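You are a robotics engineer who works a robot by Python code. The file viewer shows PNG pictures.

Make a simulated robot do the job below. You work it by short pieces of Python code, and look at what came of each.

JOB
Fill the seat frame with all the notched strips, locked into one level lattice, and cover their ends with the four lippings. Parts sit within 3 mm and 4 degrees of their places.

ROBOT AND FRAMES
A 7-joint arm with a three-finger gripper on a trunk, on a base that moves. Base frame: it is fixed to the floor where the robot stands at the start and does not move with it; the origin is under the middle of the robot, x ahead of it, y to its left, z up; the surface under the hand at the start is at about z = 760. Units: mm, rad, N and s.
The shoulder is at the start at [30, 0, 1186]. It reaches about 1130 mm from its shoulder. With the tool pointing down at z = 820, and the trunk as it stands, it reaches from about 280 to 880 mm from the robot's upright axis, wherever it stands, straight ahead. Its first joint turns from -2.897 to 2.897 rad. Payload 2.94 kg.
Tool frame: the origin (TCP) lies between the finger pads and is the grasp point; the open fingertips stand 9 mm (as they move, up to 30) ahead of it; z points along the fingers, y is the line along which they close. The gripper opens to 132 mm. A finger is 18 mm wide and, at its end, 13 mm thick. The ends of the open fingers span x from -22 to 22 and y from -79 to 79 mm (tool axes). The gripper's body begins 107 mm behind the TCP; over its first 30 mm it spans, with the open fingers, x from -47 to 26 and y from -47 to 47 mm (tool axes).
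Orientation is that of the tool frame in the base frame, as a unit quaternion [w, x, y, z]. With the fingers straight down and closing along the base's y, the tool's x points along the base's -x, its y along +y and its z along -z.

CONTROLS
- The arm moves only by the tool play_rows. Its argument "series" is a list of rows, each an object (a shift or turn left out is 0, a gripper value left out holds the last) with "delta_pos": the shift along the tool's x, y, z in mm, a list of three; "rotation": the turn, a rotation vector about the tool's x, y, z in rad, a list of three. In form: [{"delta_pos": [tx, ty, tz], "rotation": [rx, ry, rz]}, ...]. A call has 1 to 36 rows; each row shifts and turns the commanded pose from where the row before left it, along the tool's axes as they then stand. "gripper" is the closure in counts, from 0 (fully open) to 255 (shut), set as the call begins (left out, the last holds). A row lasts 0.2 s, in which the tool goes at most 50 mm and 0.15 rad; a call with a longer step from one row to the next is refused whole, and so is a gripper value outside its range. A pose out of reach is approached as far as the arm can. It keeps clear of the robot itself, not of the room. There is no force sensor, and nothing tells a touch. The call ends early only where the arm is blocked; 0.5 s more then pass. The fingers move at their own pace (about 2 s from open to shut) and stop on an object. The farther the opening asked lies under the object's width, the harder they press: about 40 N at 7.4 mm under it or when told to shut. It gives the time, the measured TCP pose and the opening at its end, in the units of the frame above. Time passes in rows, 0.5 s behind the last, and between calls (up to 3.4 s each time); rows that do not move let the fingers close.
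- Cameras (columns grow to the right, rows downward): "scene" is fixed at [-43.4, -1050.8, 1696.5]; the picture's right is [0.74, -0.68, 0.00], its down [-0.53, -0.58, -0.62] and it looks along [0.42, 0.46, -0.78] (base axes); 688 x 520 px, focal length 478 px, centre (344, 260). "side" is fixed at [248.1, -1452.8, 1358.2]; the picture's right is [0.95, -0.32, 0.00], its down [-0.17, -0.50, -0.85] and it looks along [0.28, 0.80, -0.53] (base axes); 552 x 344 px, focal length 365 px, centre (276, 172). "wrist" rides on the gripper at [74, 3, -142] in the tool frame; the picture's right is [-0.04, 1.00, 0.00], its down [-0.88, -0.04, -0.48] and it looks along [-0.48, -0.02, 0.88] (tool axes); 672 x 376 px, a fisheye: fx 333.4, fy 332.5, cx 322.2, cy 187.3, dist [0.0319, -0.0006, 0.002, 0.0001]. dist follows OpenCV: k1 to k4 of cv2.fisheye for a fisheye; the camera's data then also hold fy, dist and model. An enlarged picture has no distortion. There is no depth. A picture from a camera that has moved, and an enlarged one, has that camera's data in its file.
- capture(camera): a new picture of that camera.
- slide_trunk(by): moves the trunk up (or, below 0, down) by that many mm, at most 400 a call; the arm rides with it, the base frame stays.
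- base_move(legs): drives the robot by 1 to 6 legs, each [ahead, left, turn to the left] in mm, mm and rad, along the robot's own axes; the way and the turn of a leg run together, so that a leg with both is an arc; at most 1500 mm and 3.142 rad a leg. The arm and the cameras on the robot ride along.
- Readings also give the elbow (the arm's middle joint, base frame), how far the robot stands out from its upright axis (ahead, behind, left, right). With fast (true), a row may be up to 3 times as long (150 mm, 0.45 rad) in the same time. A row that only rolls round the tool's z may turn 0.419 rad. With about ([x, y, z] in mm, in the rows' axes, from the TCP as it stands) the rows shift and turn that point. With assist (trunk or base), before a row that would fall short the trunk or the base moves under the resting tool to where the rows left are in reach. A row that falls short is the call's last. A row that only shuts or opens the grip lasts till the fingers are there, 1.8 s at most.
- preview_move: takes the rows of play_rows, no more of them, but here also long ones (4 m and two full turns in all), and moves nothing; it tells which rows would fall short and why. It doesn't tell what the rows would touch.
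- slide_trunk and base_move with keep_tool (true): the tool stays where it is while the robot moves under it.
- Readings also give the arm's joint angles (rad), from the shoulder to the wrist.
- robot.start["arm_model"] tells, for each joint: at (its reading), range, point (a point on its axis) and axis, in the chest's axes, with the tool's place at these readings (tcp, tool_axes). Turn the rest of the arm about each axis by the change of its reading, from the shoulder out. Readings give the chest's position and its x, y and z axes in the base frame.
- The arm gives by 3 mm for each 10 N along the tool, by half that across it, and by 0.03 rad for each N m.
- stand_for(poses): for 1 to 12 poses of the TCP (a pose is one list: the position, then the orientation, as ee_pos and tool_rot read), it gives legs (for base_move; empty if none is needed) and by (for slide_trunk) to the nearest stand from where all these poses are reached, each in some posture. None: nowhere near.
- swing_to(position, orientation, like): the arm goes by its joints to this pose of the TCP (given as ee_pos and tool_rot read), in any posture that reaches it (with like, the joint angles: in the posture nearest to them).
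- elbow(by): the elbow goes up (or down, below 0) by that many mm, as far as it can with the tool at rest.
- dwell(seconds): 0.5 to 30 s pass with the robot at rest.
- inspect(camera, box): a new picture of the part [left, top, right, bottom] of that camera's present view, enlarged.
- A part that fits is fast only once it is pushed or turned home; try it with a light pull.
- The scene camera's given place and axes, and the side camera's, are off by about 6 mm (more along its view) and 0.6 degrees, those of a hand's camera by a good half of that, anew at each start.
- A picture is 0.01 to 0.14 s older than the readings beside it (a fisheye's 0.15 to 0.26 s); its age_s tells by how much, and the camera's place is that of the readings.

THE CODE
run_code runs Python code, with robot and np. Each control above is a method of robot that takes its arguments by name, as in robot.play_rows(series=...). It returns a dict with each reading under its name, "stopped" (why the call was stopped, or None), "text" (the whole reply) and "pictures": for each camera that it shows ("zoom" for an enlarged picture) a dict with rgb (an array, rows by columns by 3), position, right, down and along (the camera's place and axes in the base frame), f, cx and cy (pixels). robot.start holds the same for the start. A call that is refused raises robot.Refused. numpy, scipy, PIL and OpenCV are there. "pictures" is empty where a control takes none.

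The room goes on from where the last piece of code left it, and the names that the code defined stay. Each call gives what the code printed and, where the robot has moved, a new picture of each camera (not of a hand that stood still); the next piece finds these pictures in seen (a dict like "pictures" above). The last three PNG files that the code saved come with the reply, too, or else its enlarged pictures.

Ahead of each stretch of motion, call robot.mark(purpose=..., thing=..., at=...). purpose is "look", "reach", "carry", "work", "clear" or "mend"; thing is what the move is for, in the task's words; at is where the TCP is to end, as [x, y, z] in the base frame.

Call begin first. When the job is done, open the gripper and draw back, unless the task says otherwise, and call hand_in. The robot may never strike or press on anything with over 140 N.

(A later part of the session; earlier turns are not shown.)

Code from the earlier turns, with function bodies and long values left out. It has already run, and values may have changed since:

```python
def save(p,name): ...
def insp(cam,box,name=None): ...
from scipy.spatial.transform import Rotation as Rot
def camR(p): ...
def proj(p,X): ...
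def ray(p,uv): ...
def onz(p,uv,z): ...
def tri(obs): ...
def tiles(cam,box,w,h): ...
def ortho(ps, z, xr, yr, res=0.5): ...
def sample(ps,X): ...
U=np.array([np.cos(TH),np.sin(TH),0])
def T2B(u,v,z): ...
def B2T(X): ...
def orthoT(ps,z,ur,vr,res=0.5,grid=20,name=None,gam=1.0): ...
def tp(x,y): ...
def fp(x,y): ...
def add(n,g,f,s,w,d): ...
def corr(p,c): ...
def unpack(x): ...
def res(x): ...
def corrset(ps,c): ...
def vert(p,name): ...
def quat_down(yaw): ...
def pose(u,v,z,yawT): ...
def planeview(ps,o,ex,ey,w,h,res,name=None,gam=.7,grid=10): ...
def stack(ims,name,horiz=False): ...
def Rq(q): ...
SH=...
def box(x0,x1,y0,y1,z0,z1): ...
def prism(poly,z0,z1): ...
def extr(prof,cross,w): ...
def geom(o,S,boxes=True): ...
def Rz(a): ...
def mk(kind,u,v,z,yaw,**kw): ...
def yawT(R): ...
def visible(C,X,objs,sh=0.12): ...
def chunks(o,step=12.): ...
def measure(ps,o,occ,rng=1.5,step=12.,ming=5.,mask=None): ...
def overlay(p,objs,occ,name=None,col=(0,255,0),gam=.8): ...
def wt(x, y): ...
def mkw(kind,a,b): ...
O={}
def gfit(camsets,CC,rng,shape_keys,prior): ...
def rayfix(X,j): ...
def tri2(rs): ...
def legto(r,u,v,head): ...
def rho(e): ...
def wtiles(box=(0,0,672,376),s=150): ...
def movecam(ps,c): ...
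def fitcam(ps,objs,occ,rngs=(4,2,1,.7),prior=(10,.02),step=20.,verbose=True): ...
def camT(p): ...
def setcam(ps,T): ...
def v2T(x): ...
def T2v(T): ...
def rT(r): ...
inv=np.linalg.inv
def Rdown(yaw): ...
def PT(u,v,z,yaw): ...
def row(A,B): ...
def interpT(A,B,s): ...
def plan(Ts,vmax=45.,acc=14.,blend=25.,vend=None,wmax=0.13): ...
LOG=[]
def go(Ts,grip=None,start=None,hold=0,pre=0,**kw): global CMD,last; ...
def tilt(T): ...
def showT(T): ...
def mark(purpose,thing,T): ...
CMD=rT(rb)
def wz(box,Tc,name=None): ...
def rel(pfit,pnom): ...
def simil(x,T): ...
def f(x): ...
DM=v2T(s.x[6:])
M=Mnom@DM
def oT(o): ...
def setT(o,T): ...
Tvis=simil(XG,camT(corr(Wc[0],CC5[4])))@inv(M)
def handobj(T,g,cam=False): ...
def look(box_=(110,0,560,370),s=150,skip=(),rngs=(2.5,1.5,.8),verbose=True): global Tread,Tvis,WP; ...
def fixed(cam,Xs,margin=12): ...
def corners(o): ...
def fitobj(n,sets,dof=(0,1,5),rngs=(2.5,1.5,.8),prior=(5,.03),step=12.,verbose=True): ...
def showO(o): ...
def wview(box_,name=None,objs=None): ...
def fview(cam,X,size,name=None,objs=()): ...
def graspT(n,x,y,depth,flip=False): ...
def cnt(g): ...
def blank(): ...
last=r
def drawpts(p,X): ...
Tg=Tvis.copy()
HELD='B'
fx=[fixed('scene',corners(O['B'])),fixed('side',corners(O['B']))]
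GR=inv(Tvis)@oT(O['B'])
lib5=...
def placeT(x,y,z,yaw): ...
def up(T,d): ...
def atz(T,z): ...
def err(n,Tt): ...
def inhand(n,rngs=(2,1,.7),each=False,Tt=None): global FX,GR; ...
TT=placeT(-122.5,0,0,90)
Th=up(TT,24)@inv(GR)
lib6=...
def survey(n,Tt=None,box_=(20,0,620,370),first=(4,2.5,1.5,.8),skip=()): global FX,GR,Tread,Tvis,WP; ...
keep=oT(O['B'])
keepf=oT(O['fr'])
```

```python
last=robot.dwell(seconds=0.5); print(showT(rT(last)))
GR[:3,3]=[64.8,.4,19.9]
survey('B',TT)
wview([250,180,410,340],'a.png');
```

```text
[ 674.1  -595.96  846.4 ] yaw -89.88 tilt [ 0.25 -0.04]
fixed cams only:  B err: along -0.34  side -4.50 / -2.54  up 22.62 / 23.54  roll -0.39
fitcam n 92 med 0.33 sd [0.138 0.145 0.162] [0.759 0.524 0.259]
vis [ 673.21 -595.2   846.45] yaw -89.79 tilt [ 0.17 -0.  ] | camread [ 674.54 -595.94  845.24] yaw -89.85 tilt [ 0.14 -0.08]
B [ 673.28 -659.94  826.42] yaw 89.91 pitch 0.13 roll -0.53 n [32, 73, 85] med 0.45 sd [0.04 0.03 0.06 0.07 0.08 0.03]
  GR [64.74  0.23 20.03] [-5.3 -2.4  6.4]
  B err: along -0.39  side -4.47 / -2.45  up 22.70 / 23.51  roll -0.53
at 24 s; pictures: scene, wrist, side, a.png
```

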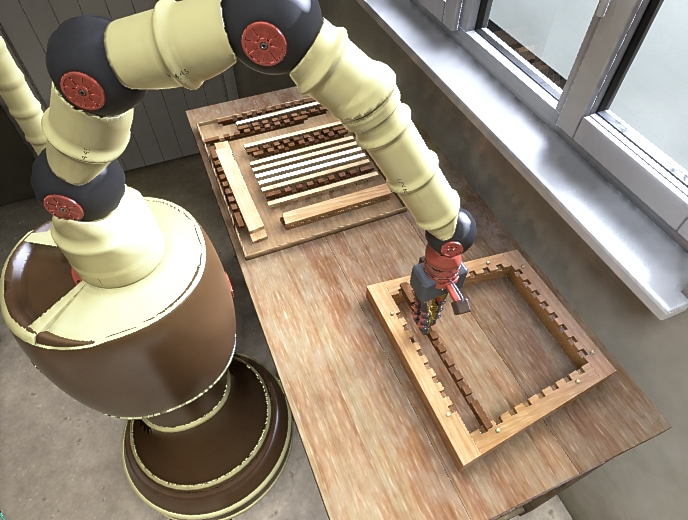

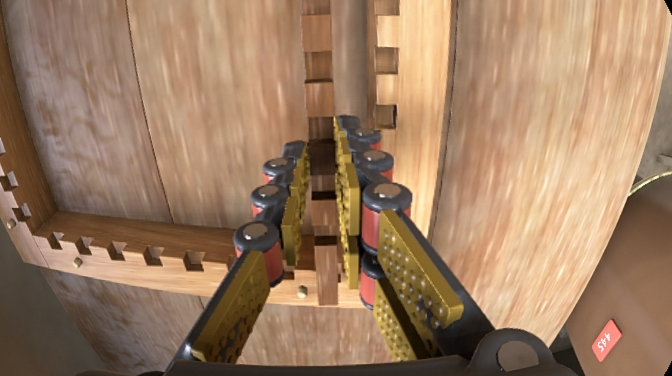

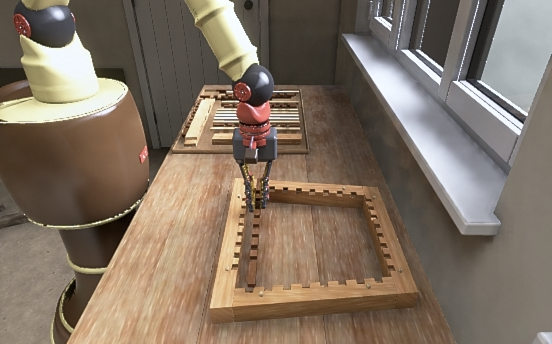

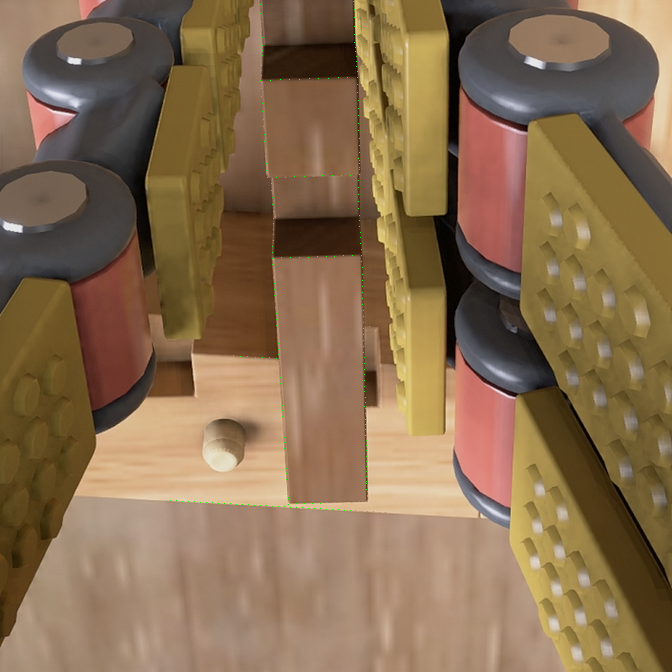

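```python
r=go([up(TT,12.5)@inv(GR)],start=Tvis,vmax=8,acc=6,hold=3)
survey('B',TT,first=(2.5,1.5,.8)); blank()
```

```text
rows 7 t 25.1 gap 14.1 read [ 670.67 -595.27  836.  ] yaw -90.29 tilt [-0.29 -0.21] | cmd [ 670.46 -595.43  834.43] yaw -90.26 tilt [-0.28  0.04]
fixed cams only:  B err: along -0.92  side 0.77 / -0.20  up 11.59 / 11.79  roll 0.17
fitcam n 88 med 0.29 sd [0.136 0.144 0.174] [0.808 0.54  0.297]
vis [ 669.98 -595.58  834.95] yaw -90.29 tilt [-0.29 -0.19] | camread [ 669.53 -597.04  834.49] yaw -90.27 tilt [-0.3  -0.26]
B [ 669.46 -660.46  815.02] yaw 89.44 pitch 0.02 roll 0.06 n [32, 74, 82] med 0.52 sd [0.04 0.03 0.07 0.08 0.08 0.03]
  GR [64.81  0.09 20.16] [-4.6 -3.7  4.1]
  B err: along -0.94  side 0.77 / -0.05  up 11.64 / 11.76  roll 0.06
at 25 s; pictures: scene, wrist, side, z.png
```

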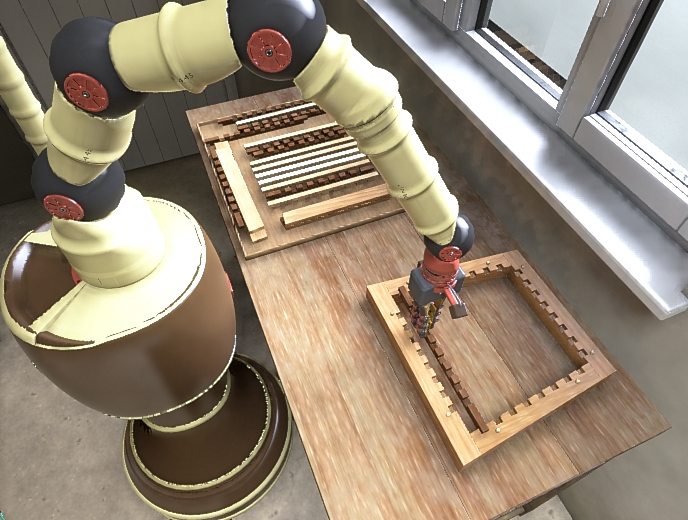

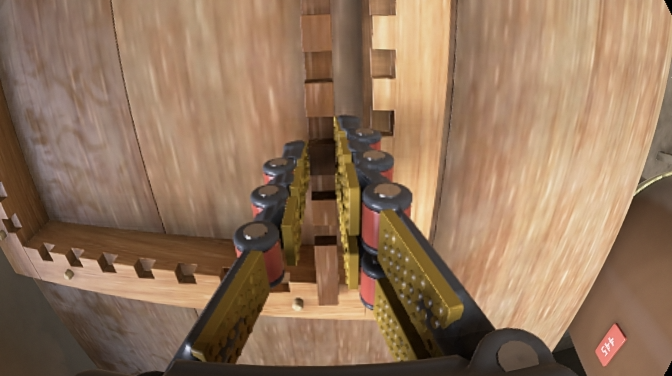

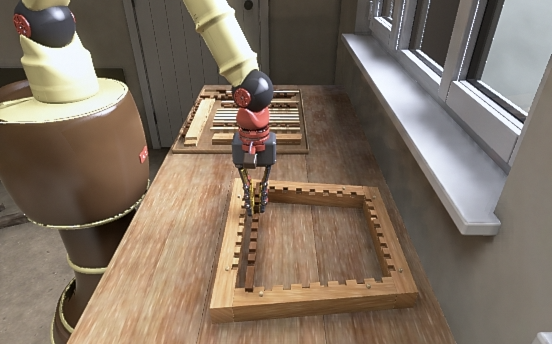

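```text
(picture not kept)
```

```python
r=go([up(TT,11.0)@inv(GR)],start=Tvis,vmax=8,acc=6,hold=3)
survey('B',TT,first=(2.5,1.5,.8)); blank()
```

```text
rows 5 t 26.2 gap 14.1 read [ 669.99 -595.72  835.3 ] yaw -90.29 tilt [-0.29 -0.21] | cmd [ 670.66 -594.48  833.72] yaw -90.12 tilt [-0.22  0.02]
fixed cams only:  B err: along -0.00  side 1.29 / 0.27  up 10.80 / 10.69  roll 0.21
fitcam n 88 med 0.29 sd [0.135 0.145 0.172] [0.822 0.541 0.296]
vis [ 669.59 -594.78  834.04] yaw -90.29 tilt [-0.26 -0.19] | camread [ 671.25 -596.    834.  ] yaw -90.25 tilt [-0.27 -0.25]
B [ 668.99 -659.56  814.09] yaw 89.43 pitch -0.02 roll 0.12 n [32, 74, 84] med 0.44 sd [0.04 0.03 0.06 0.08 0.08 0.03]
  GR [64.72  0.18 20.16] [-4.9 -2.9  2.3]
  B err: along -0.04  side 1.30 / 0.37  up 10.85 / 10.70  roll 0.12
at 26 s; pictures: scene, wrist, side, z.png
```

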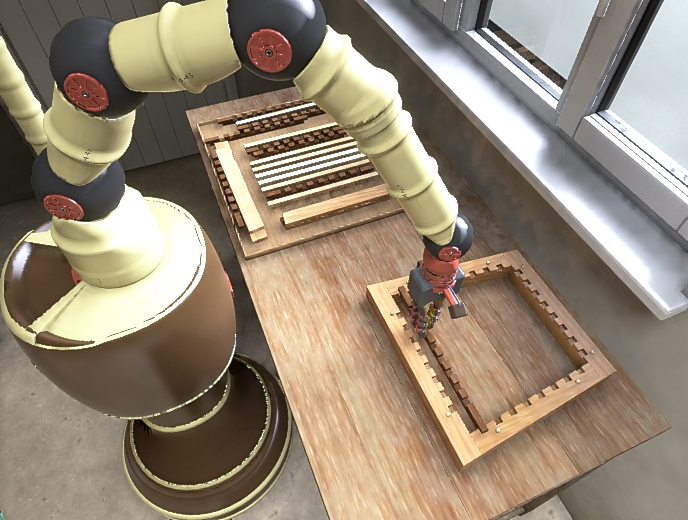

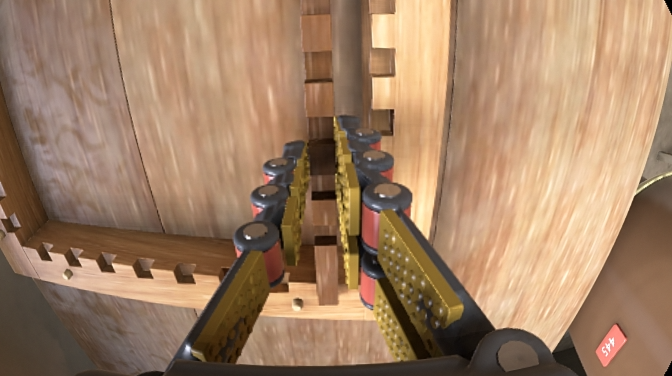

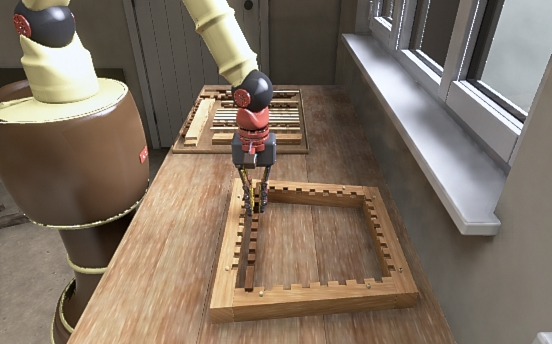

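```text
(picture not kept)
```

```python
def trim(n,Tt,h,gain=1.,**kw):
    Tg=up(Tt,h)@inv(GR); Tg=interpT(Tvis,Tg,gain)
    go([Tg],start=Tvis,vmax=8,acc=6,hold=3); return survey(n,Tt,first=(2.5,1.5,.8),**kw)
trim('B',TT,10.8); print(last['joint angles']); blank()
```

```text
rows 4 t 27.1 gap 14.1 read [ 671.47 -595.73  834.1 ] yaw -89.78 tilt [-0.41  0.01] | cmd [ 671.27 -594.45  833.77] yaw -89.97 tilt [-0.1   0.04]
fixed cams only:  B err: along 0.14  side -2.05 / 0.03  up 11.14 / 11.98  roll 0.21
fitcam n 89 med 0.24 sd [0.137 0.147 0.172] [0.833 0.545 0.303]
vis [ 670.95 -594.71  834.93] yaw -89.80 tilt [-0.34 -0.08] | camread [ 672.28 -596.08  835.01] yaw -89.84 tilt [-0.27 -0.09]
B [ 670.83 -659.42  814.85] yaw 89.92 pitch 0.09 roll 0.20 n [32, 74, 82] med 0.36 sd [0.04 0.02 0.06 0.08 0.08 0.03]
  GR [64.69  0.22 20.17] [-4.9 -3.   2.4]
  B err: along 0.11  side -2.03 / 0.02  up 11.25 / 11.82  roll 0.20
[0.483, 0.532, 0.593, 1.468, -0.003, 0.548, -2.037]
at 27 s; pictures: scene, wrist, side, z.png
```

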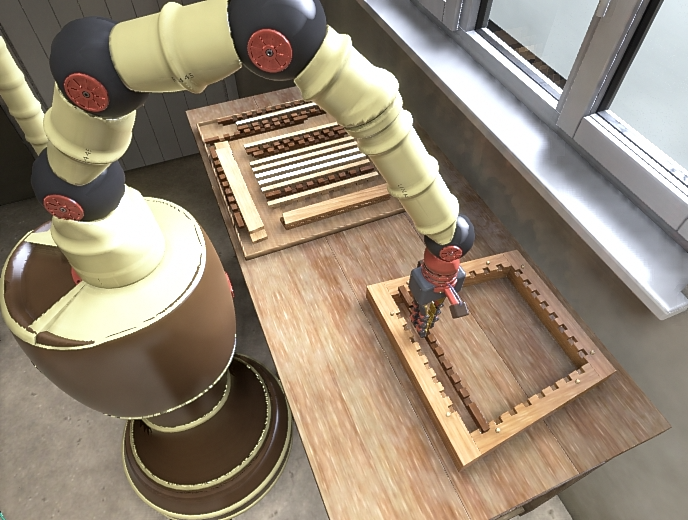

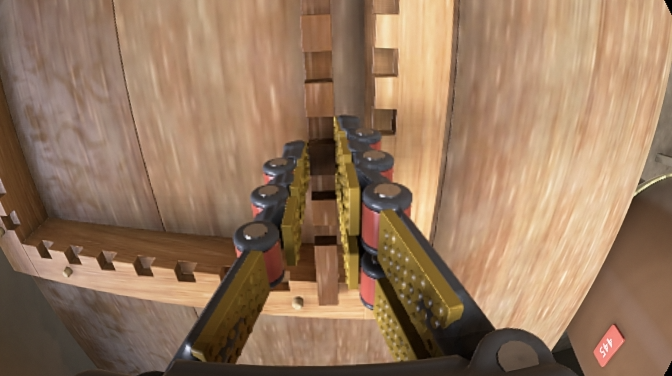

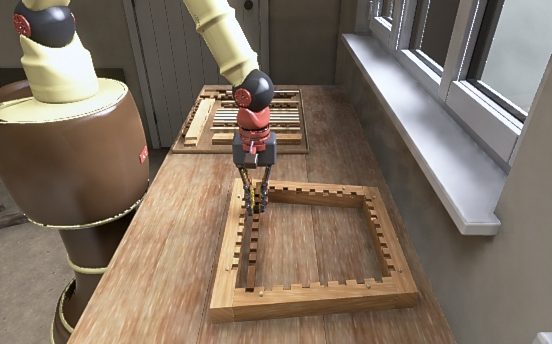

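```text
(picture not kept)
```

```python
def about(T,P,rv):
    G=np.eye(4); G[:3,:3]=Rot.from_rotvec(rv).as_matrix(); G[:3,3]=P-G[:3,:3]@P; return G@T
o=O['B']; Pl=o['t']+o['R']@[o['L']/2-6,0,0]
T1=up(Tvis,-4.5); T2=about(T1,Pl,[0,0,np.radians(-0.65)]); T3=up(TT,5.5)@inv(GR)
go([T1,T2,T3],start=Tvis,vmax=2.5,acc=4,blend=0.3,hold=3,wmax=0.006)
survey('B',TT,first=(2.5,1.5,.8)); print(last['joint angles'])
o=O['B']; a=fview('scene',o['t']+o['R']@[170,0,0],60); b=fview('scene',o['t']+o['R']@[-170,0,0],60); stack([a,b],'a.png',True)
```

```text
rows 9 t 29.0 gap 14.1 read [ 671.01 -594.41  829.  ] yaw -90.29 tilt [ 0.12 -0.23] | cmd [ 670.61 -594.51  827.62] yaw -90.31 tilt [ 0.1  -0.05]
fixed cams only:  B err: along 0.45  side -0.25 / -0.02  up 6.78 / 5.43  roll -0.24
fitcam n 90 med 0.37 sd [0.131 0.131 0.166] [0.742 0.532 0.306]
vis [ 670.27 -594.32  828.94] yaw -90.30 tilt [ 0.03 -0.25] | camread [ 670.76 -594.43  828.74] yaw -90.32 tilt [ 0.05 -0.32]
B [ 669.95 -659.11  809.37] yaw 89.61 pitch -0.29 roll -0.25 n [32, 71, 79] med 0.43 sd [0.04 0.02 0.07 0.08 0.08 0.03]
  GR [64.71 -0.01 19.86] [-1.5  0.7  3.8]
  B err: along 0.41  side -0.22 / -0.03  up 6.92 / 5.18  roll -0.25
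[0.483, 0.536, 0.6, 1.47, -0.003, 0.529, -2.026]
at 29 s; pictures: scene, wrist, side, a.png
```

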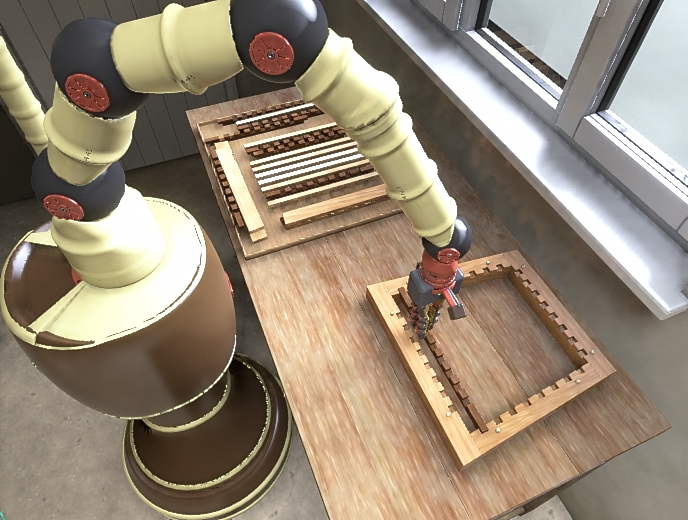

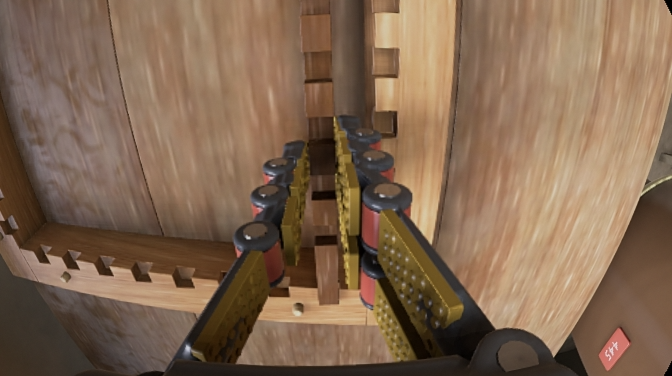

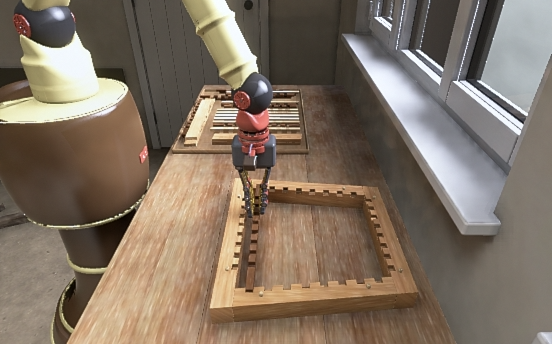

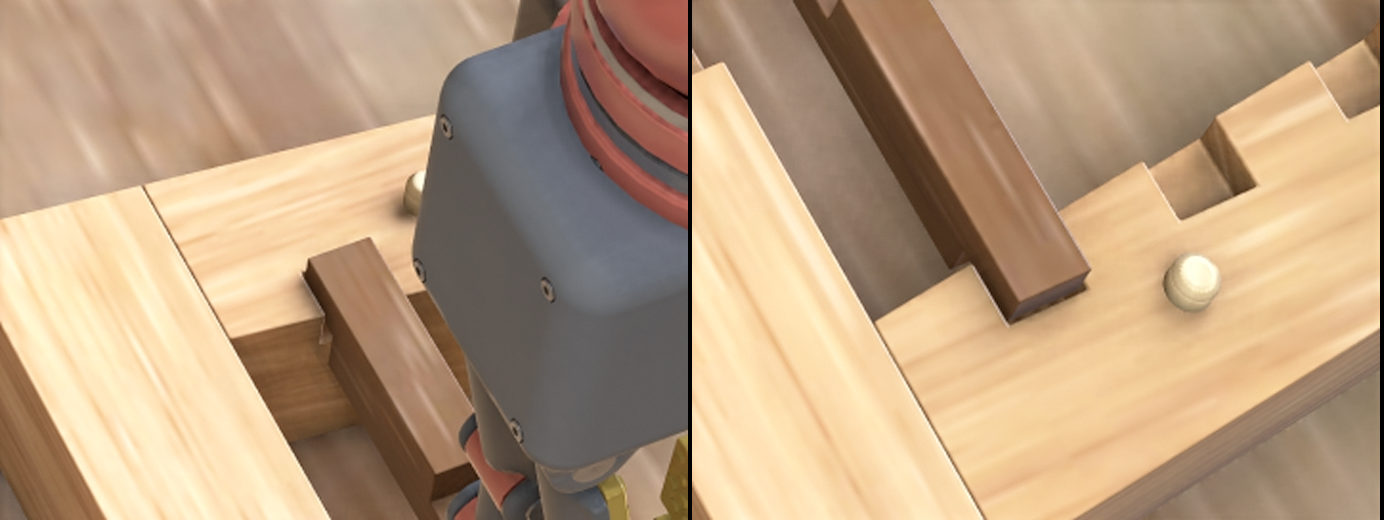

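```python
go([up(TT,-1.2)@inv(GR)],start=Tvis,vmax=4,acc=4,hold=3)
survey('B',TT,first=(2.5,1.5,.8)); print(last['joint angles'])
o=O['B']; a=fview('scene',o['t']+o['R']@[170,0,0],60); b=fview('scene',o['t']+o['R']@[-170,0,0],60); stack([a,b],'a.png',True)
```

```text
rows 7 t 30.5 gap 14.1 read [ 669.98 -595.41  823.9 ] yaw -90.29 tilt [0. 0.] | cmd [ 670.61 -594.99  820.7 ] yaw -90.34 tilt [-0.15  0.24]
fixed cams only:  B err: along -0.62  side 0.19 / 0.20  up -0.01 / 0.27  roll -0.01
fitcam n 86 med 0.26 sd [0.133 0.127 0.169] [0.764 0.542 0.335]
vis [ 670.03 -595.41  823.41] yaw -90.34 tilt [-0.13 -0.12] | camread [ 671.01 -596.42  823.58] yaw -90.33 tilt [-0.05 -0.12]
B [ 669.62 -660.16  803.41] yaw 89.58 pitch -0.00 roll 0.02 n [32, 67, 74] med 0.34 sd [0.04 0.02 0.07 0.08 0.08 0.03]
  GR [64.71 -0.03 20.14] [-1.4 -2.   1.8]
  B err: along -0.64  side 0.21 / 0.19  up 0.10 / 0.09  roll 0.02
[0.485, 0.55, 0.6, 1.459, 0.0, 0.529, -2.032]
at 31 s; pictures: scene, wrist, side, a.png
```

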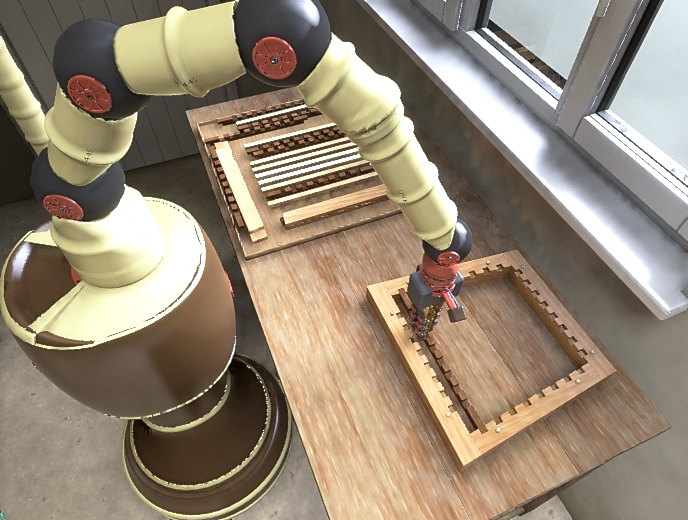

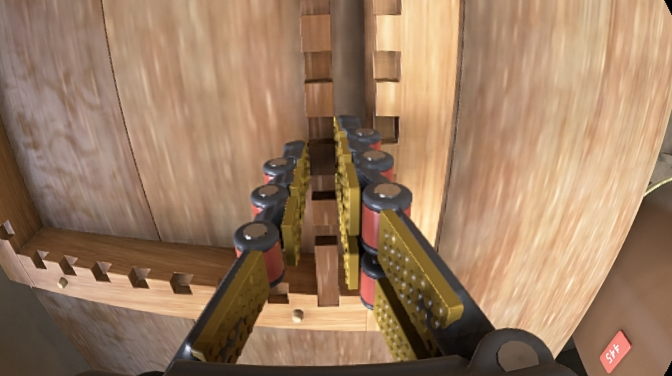

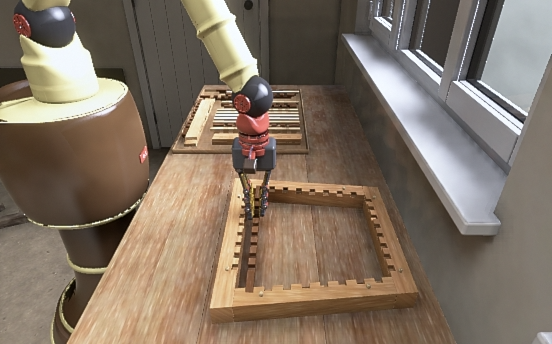

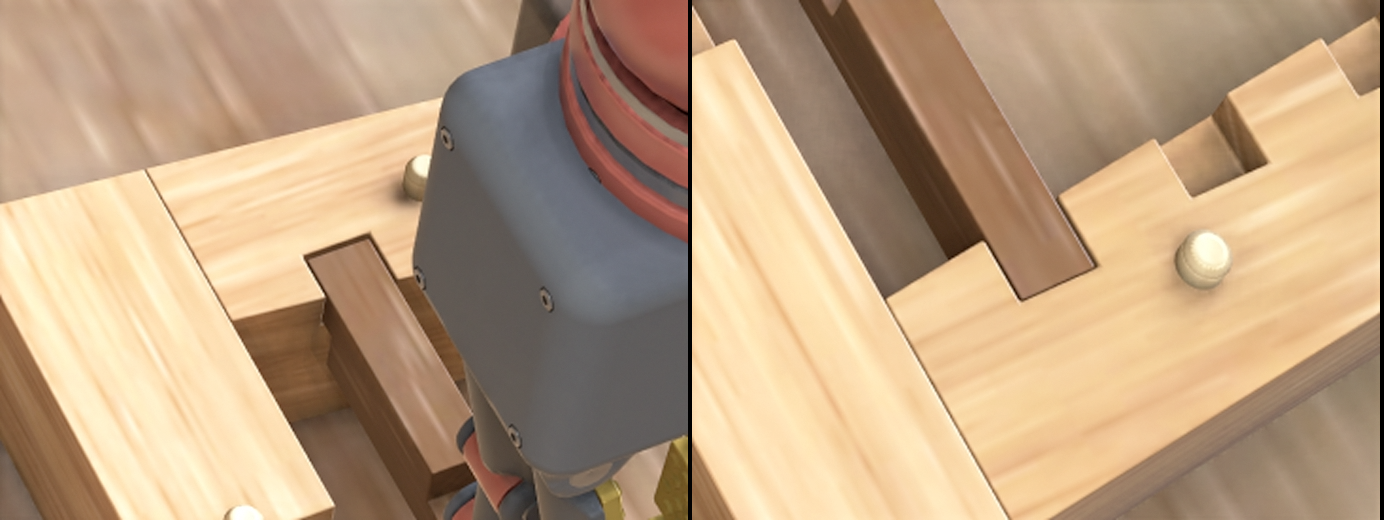

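```python
def shift(n,along=0.,side=0.,dz=0.,hold=3):
    o=O[n]; d=o['R']@[along,side,0]+[0,0,dz]; T=CMD.copy(); T[:3,3]+=d
    go([T],vmax=8,acc=6,hold=hold)
def quick(n,Tt,rngs=(2,1,.7)):
    global FX
    FX=[fixed('scene',corners(O[n])),fixed('side',corners(O[n]))]
    fitobj(n,FX,dof=range(6),rngs=rngs,prior=(2,.005),verbose=False); return err(n,Tt)
shift('B',along=0.6,dz=1.2); quick('B',TT); blank()
```

```text
rows 5 t 31.6 gap 14.1 read [ 670.32 -595.18  823.9 ] yaw -90.29 tilt [0. 0.] | cmd [ 670.61 -594.39  821.9 ] yaw -90.34 tilt [-0.15  0.24]
  B err: along -0.44  side -0.40 / -0.04  up -0.14 / 0.32  roll 0.01
at 32 s; pictures: scene, wrist, side, z.png
```

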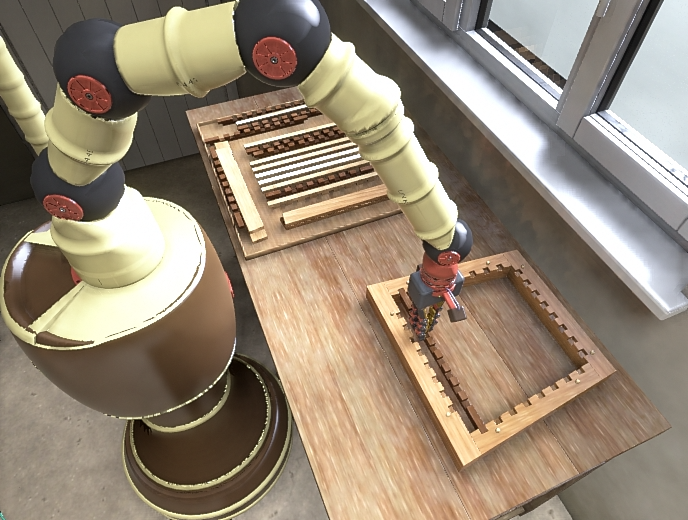

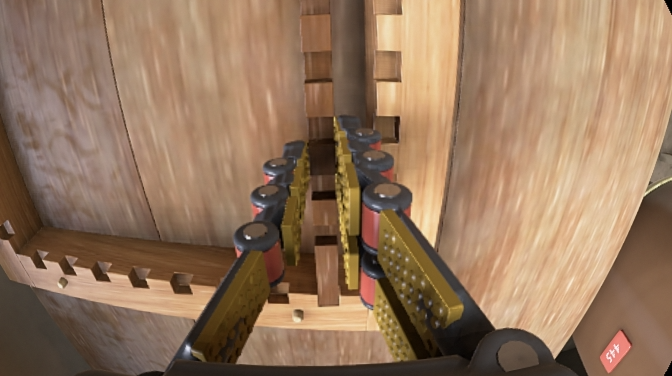

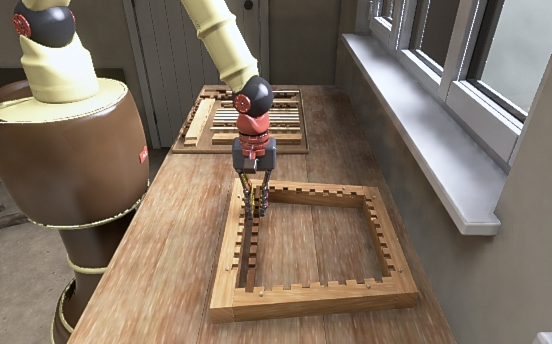

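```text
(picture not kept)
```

```python
shift('B',along=0.5,side=0.25,dz=0.3); quick('B',TT); blank()
```

```text
rows 4 t 32.5 gap 14.1 read [ 669.66 -595.1   823.1 ] yaw -90.29 tilt [0. 0.] | cmd [ 670.37 -593.89  822.2 ] yaw -90.34 tilt [-0.15  0.24]
  B err: along 0.61  side 0.19 / 0.49  up 0.03 / 0.09  roll -0.06
at 33 s; pictures: scene, wrist, side, z.png
```

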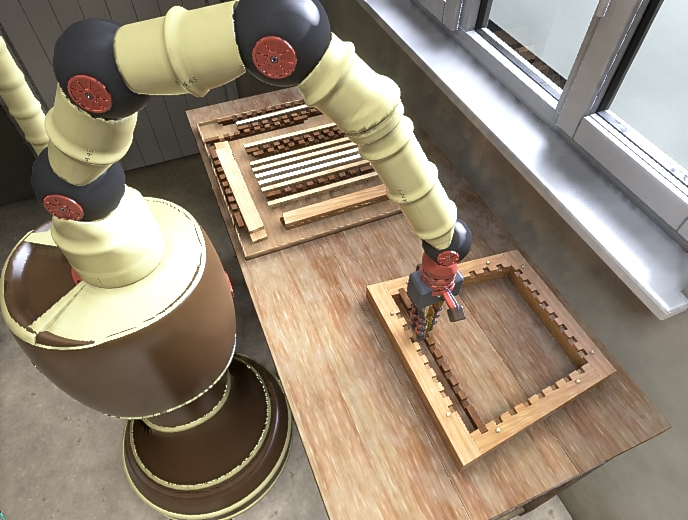

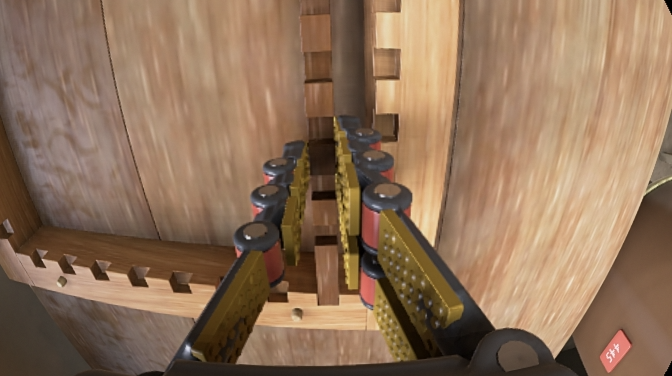

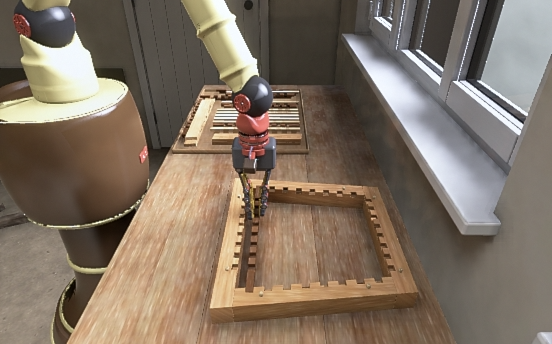

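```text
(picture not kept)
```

```python
mark('clear','notched strip (dark, longest)',up(CMD,45))
HELD=None
go([],grip=cnt(21),hold=3)
Tg=graspT('A',0,14,-10,True); print(showT(Tg))
mark('reach','notched strip (dark, row 2)',Tg)
go([up(CMD,55),atz(Tg,880),Tg],blend=[35,45],hold=3)
look(skip=('P1',))
quick('B',TT)
fitobj('P1',[WP,fixed('scene',corners(O['P1']))]); fitobj('P2',[WP,fixed('scene',corners(O['P2']))]); fitobj('A',[WP,fixed('scene',corners(O['A']))])
wview([250,80,410,240],'a.png');
```

```text
rows 3 t 33.7 gap 21.4 read [ 669.73 -595.6   823.3 ] yaw -90.29 tilt [-0.09  0.07] | cmd [ 670.37 -593.89  822.2 ] yaw -90.34 tilt [-0.15  0.24]
[380.05  25.89 824.28] yaw -90.39 tilt [0. 0.]
rows 24 t 39.2 gap 21.4 read [376.92  25.16 821.8 ] yaw -90.20 tilt [ 0.03 -0.16] | cmd [380.05  25.89 824.28] yaw -90.39 tilt [ 0. -0.]
fitcam n 154 med 0.60 sd [0.111 0.155 0.138] [0.752 0.573 0.324]
vis [377.28  26.03 821.75] yaw -90.35 tilt [-0.06 -0.03] | camread [378.47  24.51 821.76] yaw -90.31 tilt [ 0.07 -0.14]
  B err: along 0.14  side 0.20 / 0.42  up -0.09 / 0.29  roll -0.04
P1 [424.3    0.63 788.36] yaw 90.15 pitch 0.00 roll 0.00 n [20, 62] med 1.16 sd [0.12 0.04 0.06]
P2 [425.87  10.71 776.64] yaw 89.67 pitch 0.00 roll 0.00 n [12, 35] med 0.27 sd [0.1  0.04 0.04]
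A [393.85  25.84 784.58] yaw 89.74 pitch 0.00 roll 0.00 n [67, 75] med 0.68 sd [0.05 0.02 0.03]
at 39 s; pictures: scene, wrist, side, a.png
```

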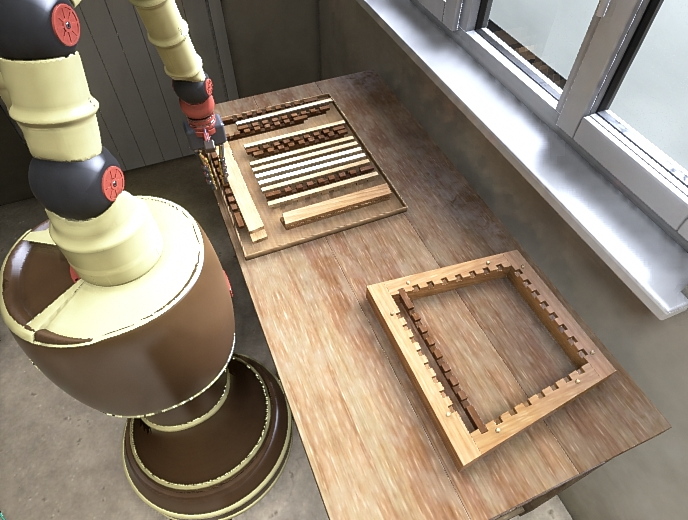

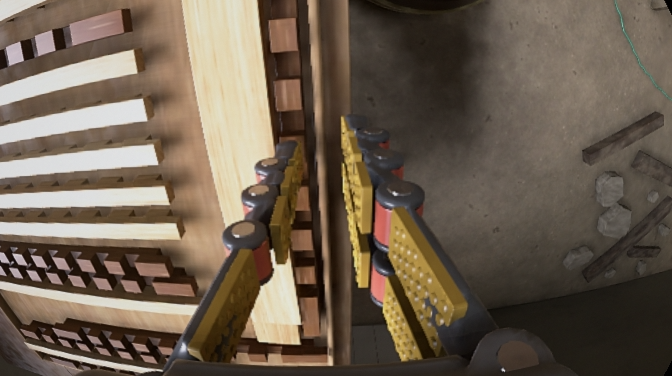

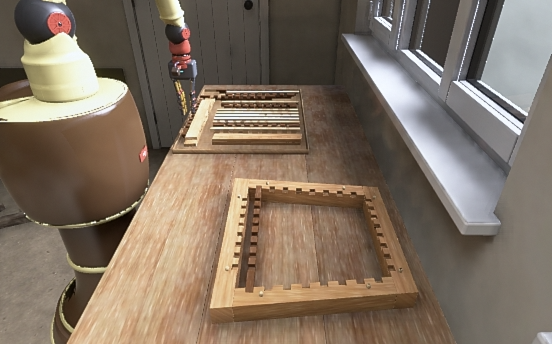

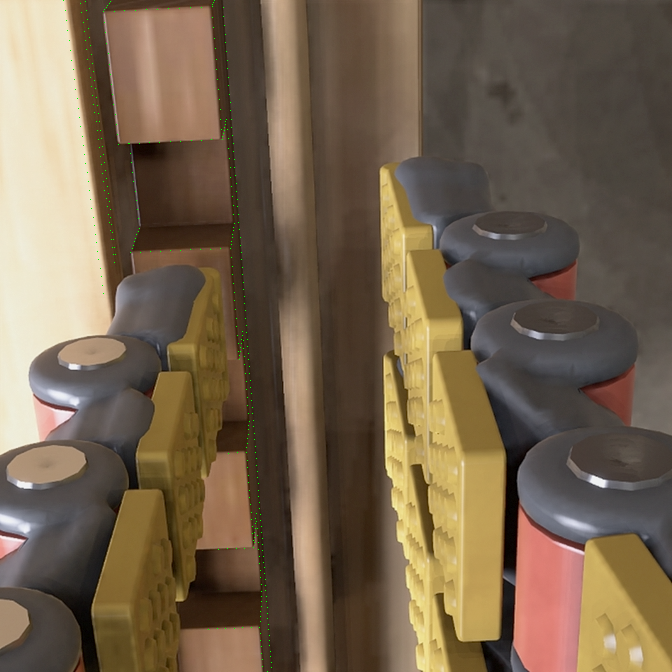

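```python
Ts=[graspT('A',0,15.5,-1.0,True),graspT('A',0,-1.5,-1.0,True)]
mark('reach','notched strip (dark, row 2)',graspT('A',0,0,5.5,True))
go(Ts,start=Tvis,vmax=7,acc=6,blend=2,hold=3)
look(skip=('P1',)); print('target',showT(Ts[-1]))
O['P1']['t']+=13*U
fx=[fixed('scene',corners(O['P1'])),fixed('side',corners(O['P1']))]
fitobj('P1',[WP]+fx,rngs=(6,4,2,1),prior=(10,.1)); fitobj('A',[WP]+fx)
wview([250,80,410,240],'a.png'); fview('side',Tvis[:3,3]-[0,0,25],60,'b.png');
```

```text
rows 8 t 40.9 gap 21.4 read [396.17  25.61 817.4 ] yaw -90.45 tilt [ 0.19 -0.13] | cmd [398.12  25.69 817.84] yaw -90.30 tilt [0.06 0.03]
fitcam n 152 med 0.39 sd [0.11  0.155 0.123] [0.803 0.554 0.309]
vis [396.78  26.08 817.12] yaw -90.45 tilt [ 0.08 -0.12] | camread [397.45  24.79 816.21] yaw -90.41 tilt [ 0.22 -0.27]
target [395.35  25.84 815.28] yaw -90.26 tilt [0. 0.]
P1 [432.82   0.51 788.36] yaw 86.62 pitch 0.00 roll 0.00 n [34, 67, 88] med 0.58 sd [0.11 0.02 0.03]
A [393.74  25.83 784.58] yaw 89.75 pitch 0.00 roll 0.00 n [46, 60, 39] med 0.48 sd [0.04 0.02 0.03]
at 41 s; pictures: scene, wrist, side, a.png, b.png
```

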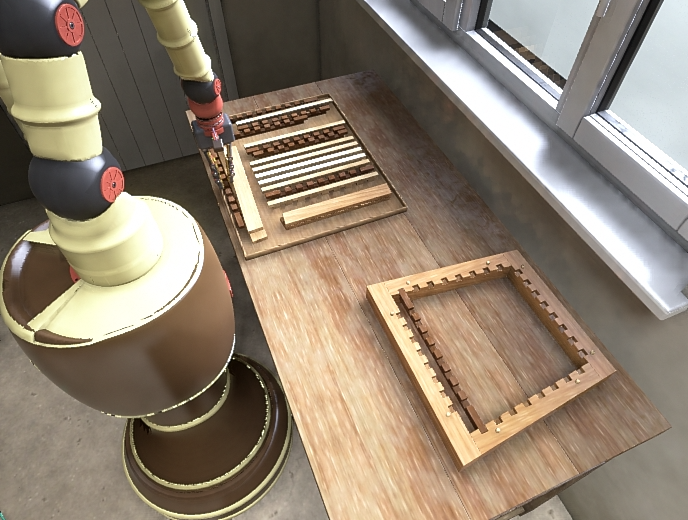

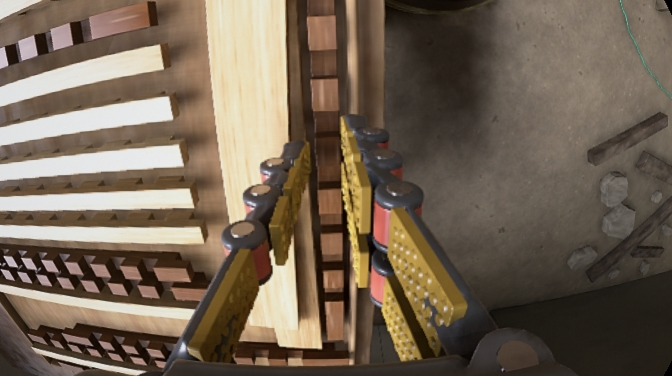

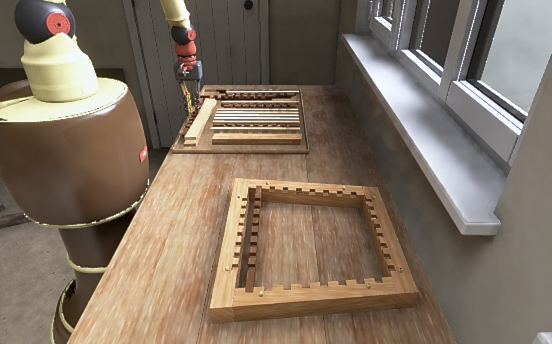

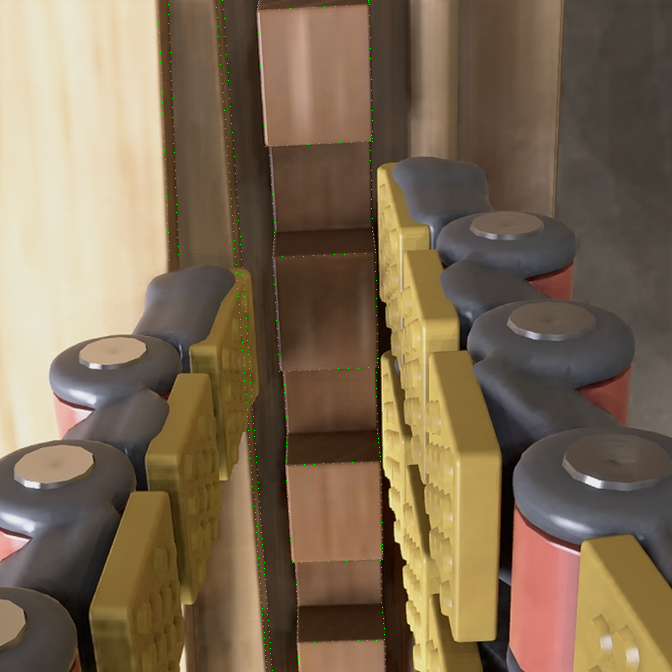

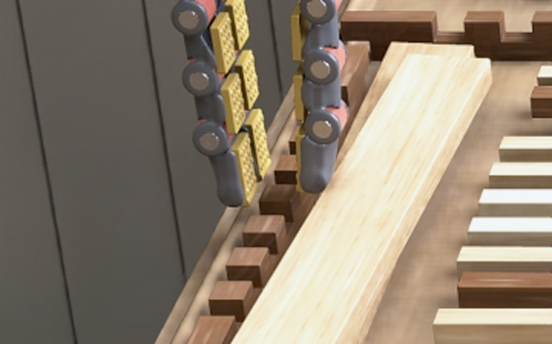

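```python
Tg=graspT('A',0,-1.8,6.0,True)
go([Tg],start=Tvis,vmax=4,acc=4,hold=3)
look(skip=('P1',)); print('target',showT(Tg))
fx=[fixed('scene',corners(O['P1'])),fixed('side',corners(O['P1']))]
fitobj('P1',[WP]+fx,rngs=(4,2,1),prior=(10,.1)); fitobj('A',[WP]+fx)
wview([250,80,410,240],'a.png'); fview('side',Tvis[:3,3]-[0,0,25],60,'b.png');
```

```text
rows 7 t 42.4 gap 21.5 read [394.97  25.72 809.2 ] yaw -89.88 tilt [ 0.09 -0.07] | cmd [396.88  25.45 809.  ] yaw -90.10 tilt [-0.02  0.16]
fitcam n 132 med 0.39 sd [0.12  0.186 0.125] [0.92  0.595 0.377]
vis [394.52  27.46 809.71] yaw -89.97 tilt [ 0.22 -0.37] | camread [395.75  26.94 808.2 ] yaw -89.94 tilt [ 0.2  -0.12]
target [395.54  25.82 808.28] yaw -90.25 tilt [0. 0.]
P1 [431.74   1.04 788.36] yaw 87.10 pitch 0.00 roll 0.00 n [31, 66, 89] med 0.60 sd [0.11 0.02 0.03]
A [391.82  26.   784.58] yaw 90.39 pitch 0.00 roll 0.00 n [41, 54, 40] med 0.56 sd [0.05 0.02 0.04]
at 42 s; pictures: scene, wrist, side, a.png, b.png
```

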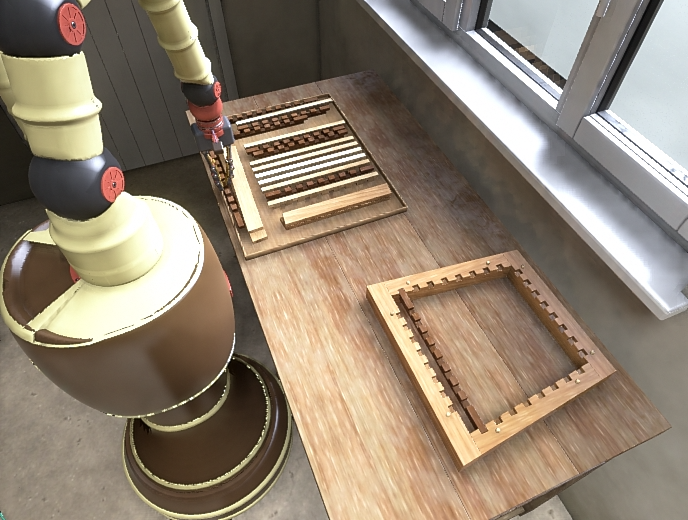

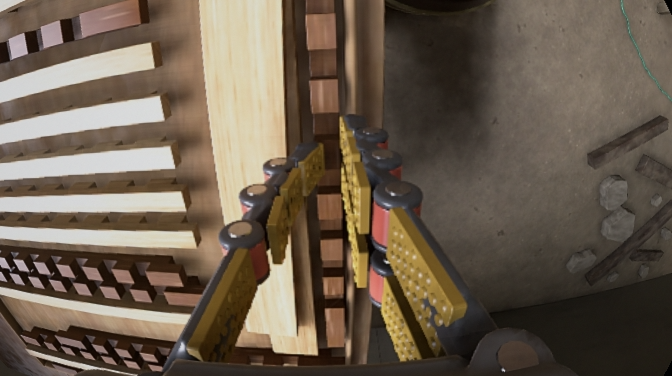

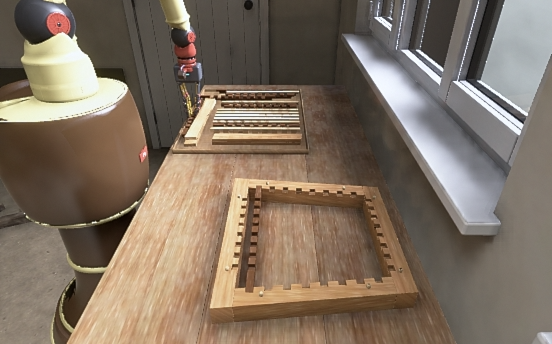

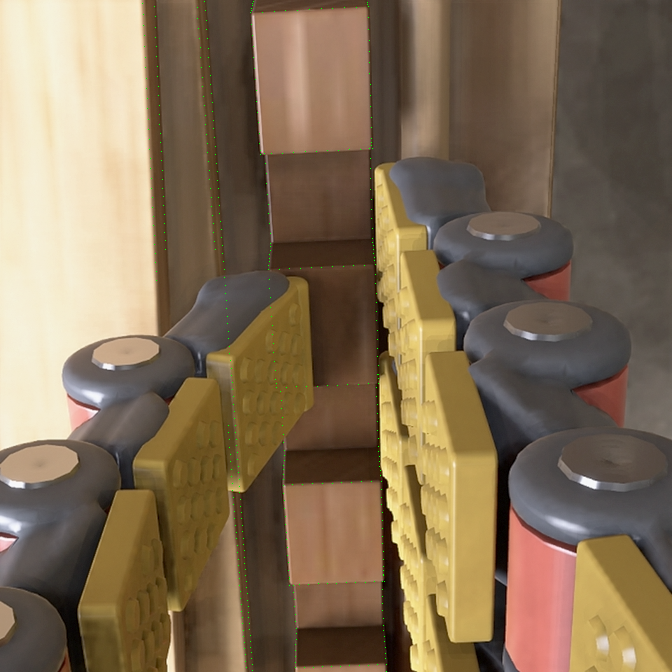

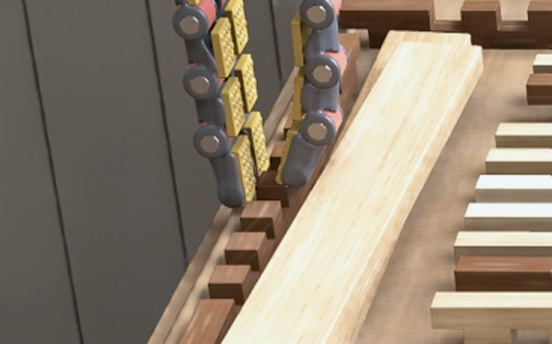

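```python
mark('mend','notched strip (dark, row 2)',graspT('A',0,0,5.5,True))
go([graspT('A',0,-1,-7,True)],start=Tvis,vmax=8,acc=6)
Tv=graspT('A',0,-1,-7,True)
go([],grip=255,hold=2)
Ts=[graspT('A',-8,-3,-0.6,True),graspT('A',-8,-15.5,-0.6,True),graspT('A',0,-1,-3,True)]
go(Ts,start=Tv,vmax=6,acc=6,blend=[2,0.5],hold=1)
go([],grip=cnt(20),hold=4)
look(skip=('P1','A')); print('target',showT(Ts[-1]))
fx=[fixed('scene',corners(O['P1'])),fixed('side',corners(O['P1']))]
O['P1']['t']+=5*U
fitobj('P1',[WP]+fx,rngs=(6,4,2,1),prior=(10,.1)); fitobj('A',[WP]+fx)
wview([250,80,410,240],'a.png'); fview('side',Tvis[:3,3]-[0,0,25],60,'b.png');
```

```text
rows 4 t 43.7 gap 21.2 read [394.79  23.22 820.3 ] yaw -89.62 tilt [-0.22  0.29] | cmd [395.22  23.89 820.57] yaw -89.74 tilt [-0.24  0.53]
rows 2 t 44.8 gap 0.0 read [393.19  24.45 820.2 ] yaw -89.62 tilt [-0.28  0.2 ] | cmd [395.22  23.89 820.57] yaw -89.74 tilt [-0.24  0.53]
rows 9 t 46.9 gap 0.0 read [393.36  23.98 817.2 ] yaw -89.62 tilt [-0.28  0.2 ] | cmd [395.21  23.93 816.57] yaw -89.74 tilt [-0.24  0.53]
rows 4 t 48.5 gap 19.9 read [393.73  24.11 817.5 ] yaw -89.62 tilt [-0.28  0.2 ] | cmd [395.21  23.93 816.57] yaw -89.74 tilt [-0.24  0.53]
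fitcam n 130 med 0.28 sd [0.208 0.271 0.167] [1.425 1.165 0.352]
vis [393.2   24.72 817.17] yaw -89.72 tilt [-0.24  0.01] | camread [394.16  24.29 816.74] yaw -89.81 tilt [-0.27  0.09]
target [392.82  26.   817.28] yaw -89.61 tilt [0. 0.]
P1 [434.08   1.08 788.36] yaw 86.77 pitch 0.00 roll 0.00 n [26, 67, 91] med 0.59 sd [0.11 0.02 0.03]
A [391.96  25.75 784.58] yaw 90.37 pitch 0.00 roll 0.00 n [47, 59, 44] med 0.59 sd [0.05 0.02 0.04]
at 49 s; pictures: scene, wrist, side, a.png, b.png
```

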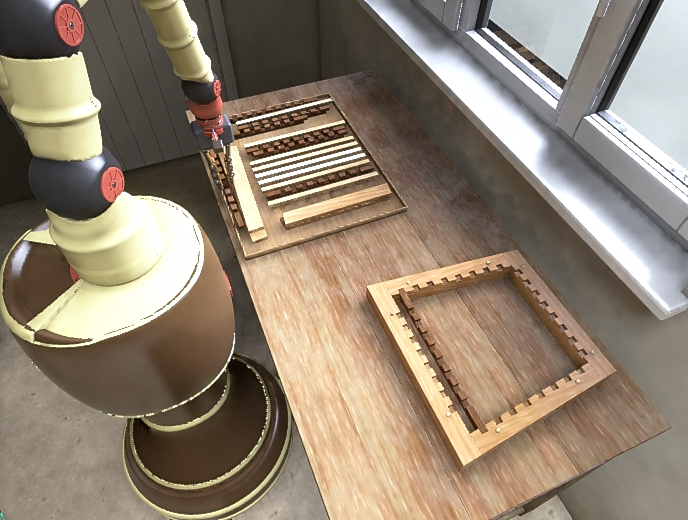

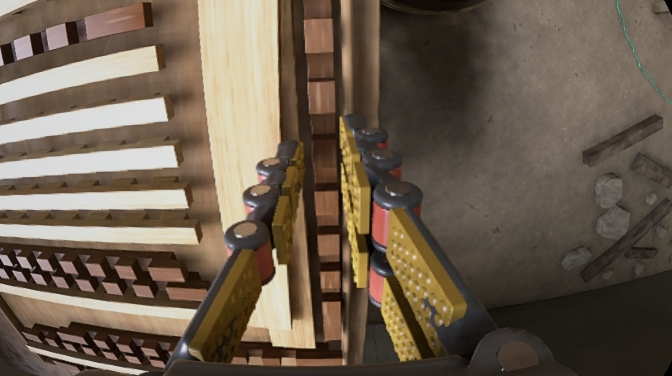

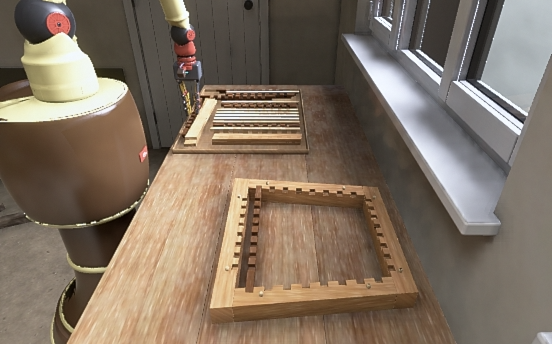

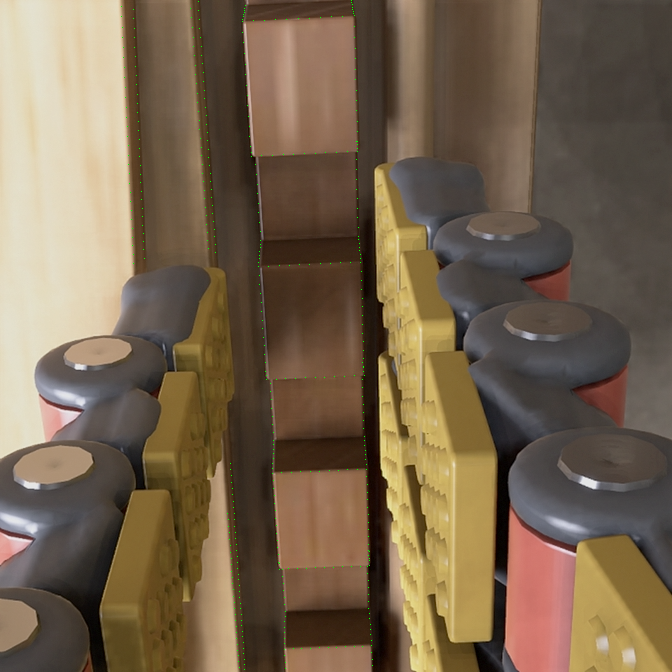

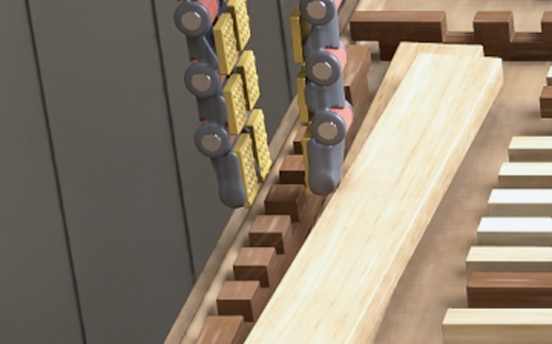

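```python
Ts=[graspT('A',0,0.6,-2.0,True),graspT('A',0,0.7,5.6,True)]
mark('reach','notched strip (dark, row 2)',Ts[-1])
go(Ts,start=Tvis,vmax=4,acc=4,blend=1,hold=3)
look(skip=('P1','A')); print('target',showT(Ts[-1]))
wview([250,80,410,240],'a.png'); fview('side',Tvis[:3,3]-[0,0,25],60,'b.png');
```

```text
rows 7 t 50.0 gap 19.9 read [390.96  23.87 809.2 ] yaw -89.62 tilt [0.26 0.38] | cmd [393.27  25.02 808.1 ] yaw -89.65 tilt [-0.    0.52]
fitcam n 112 med 0.35 sd [0.221 0.279 0.192] [1.521 1.325 0.394]
vis [390.81  24.47 808.2 ] yaw -89.69 tilt [0.43 0.23] | camread [392.34  24.86 808.52] yaw -89.72 tilt [0.26 0.36]
target [391.26  25.74 808.68] yaw -89.63 tilt [0. 0.]
at 50 s; pictures: scene, wrist, side, a.png, b.png
```

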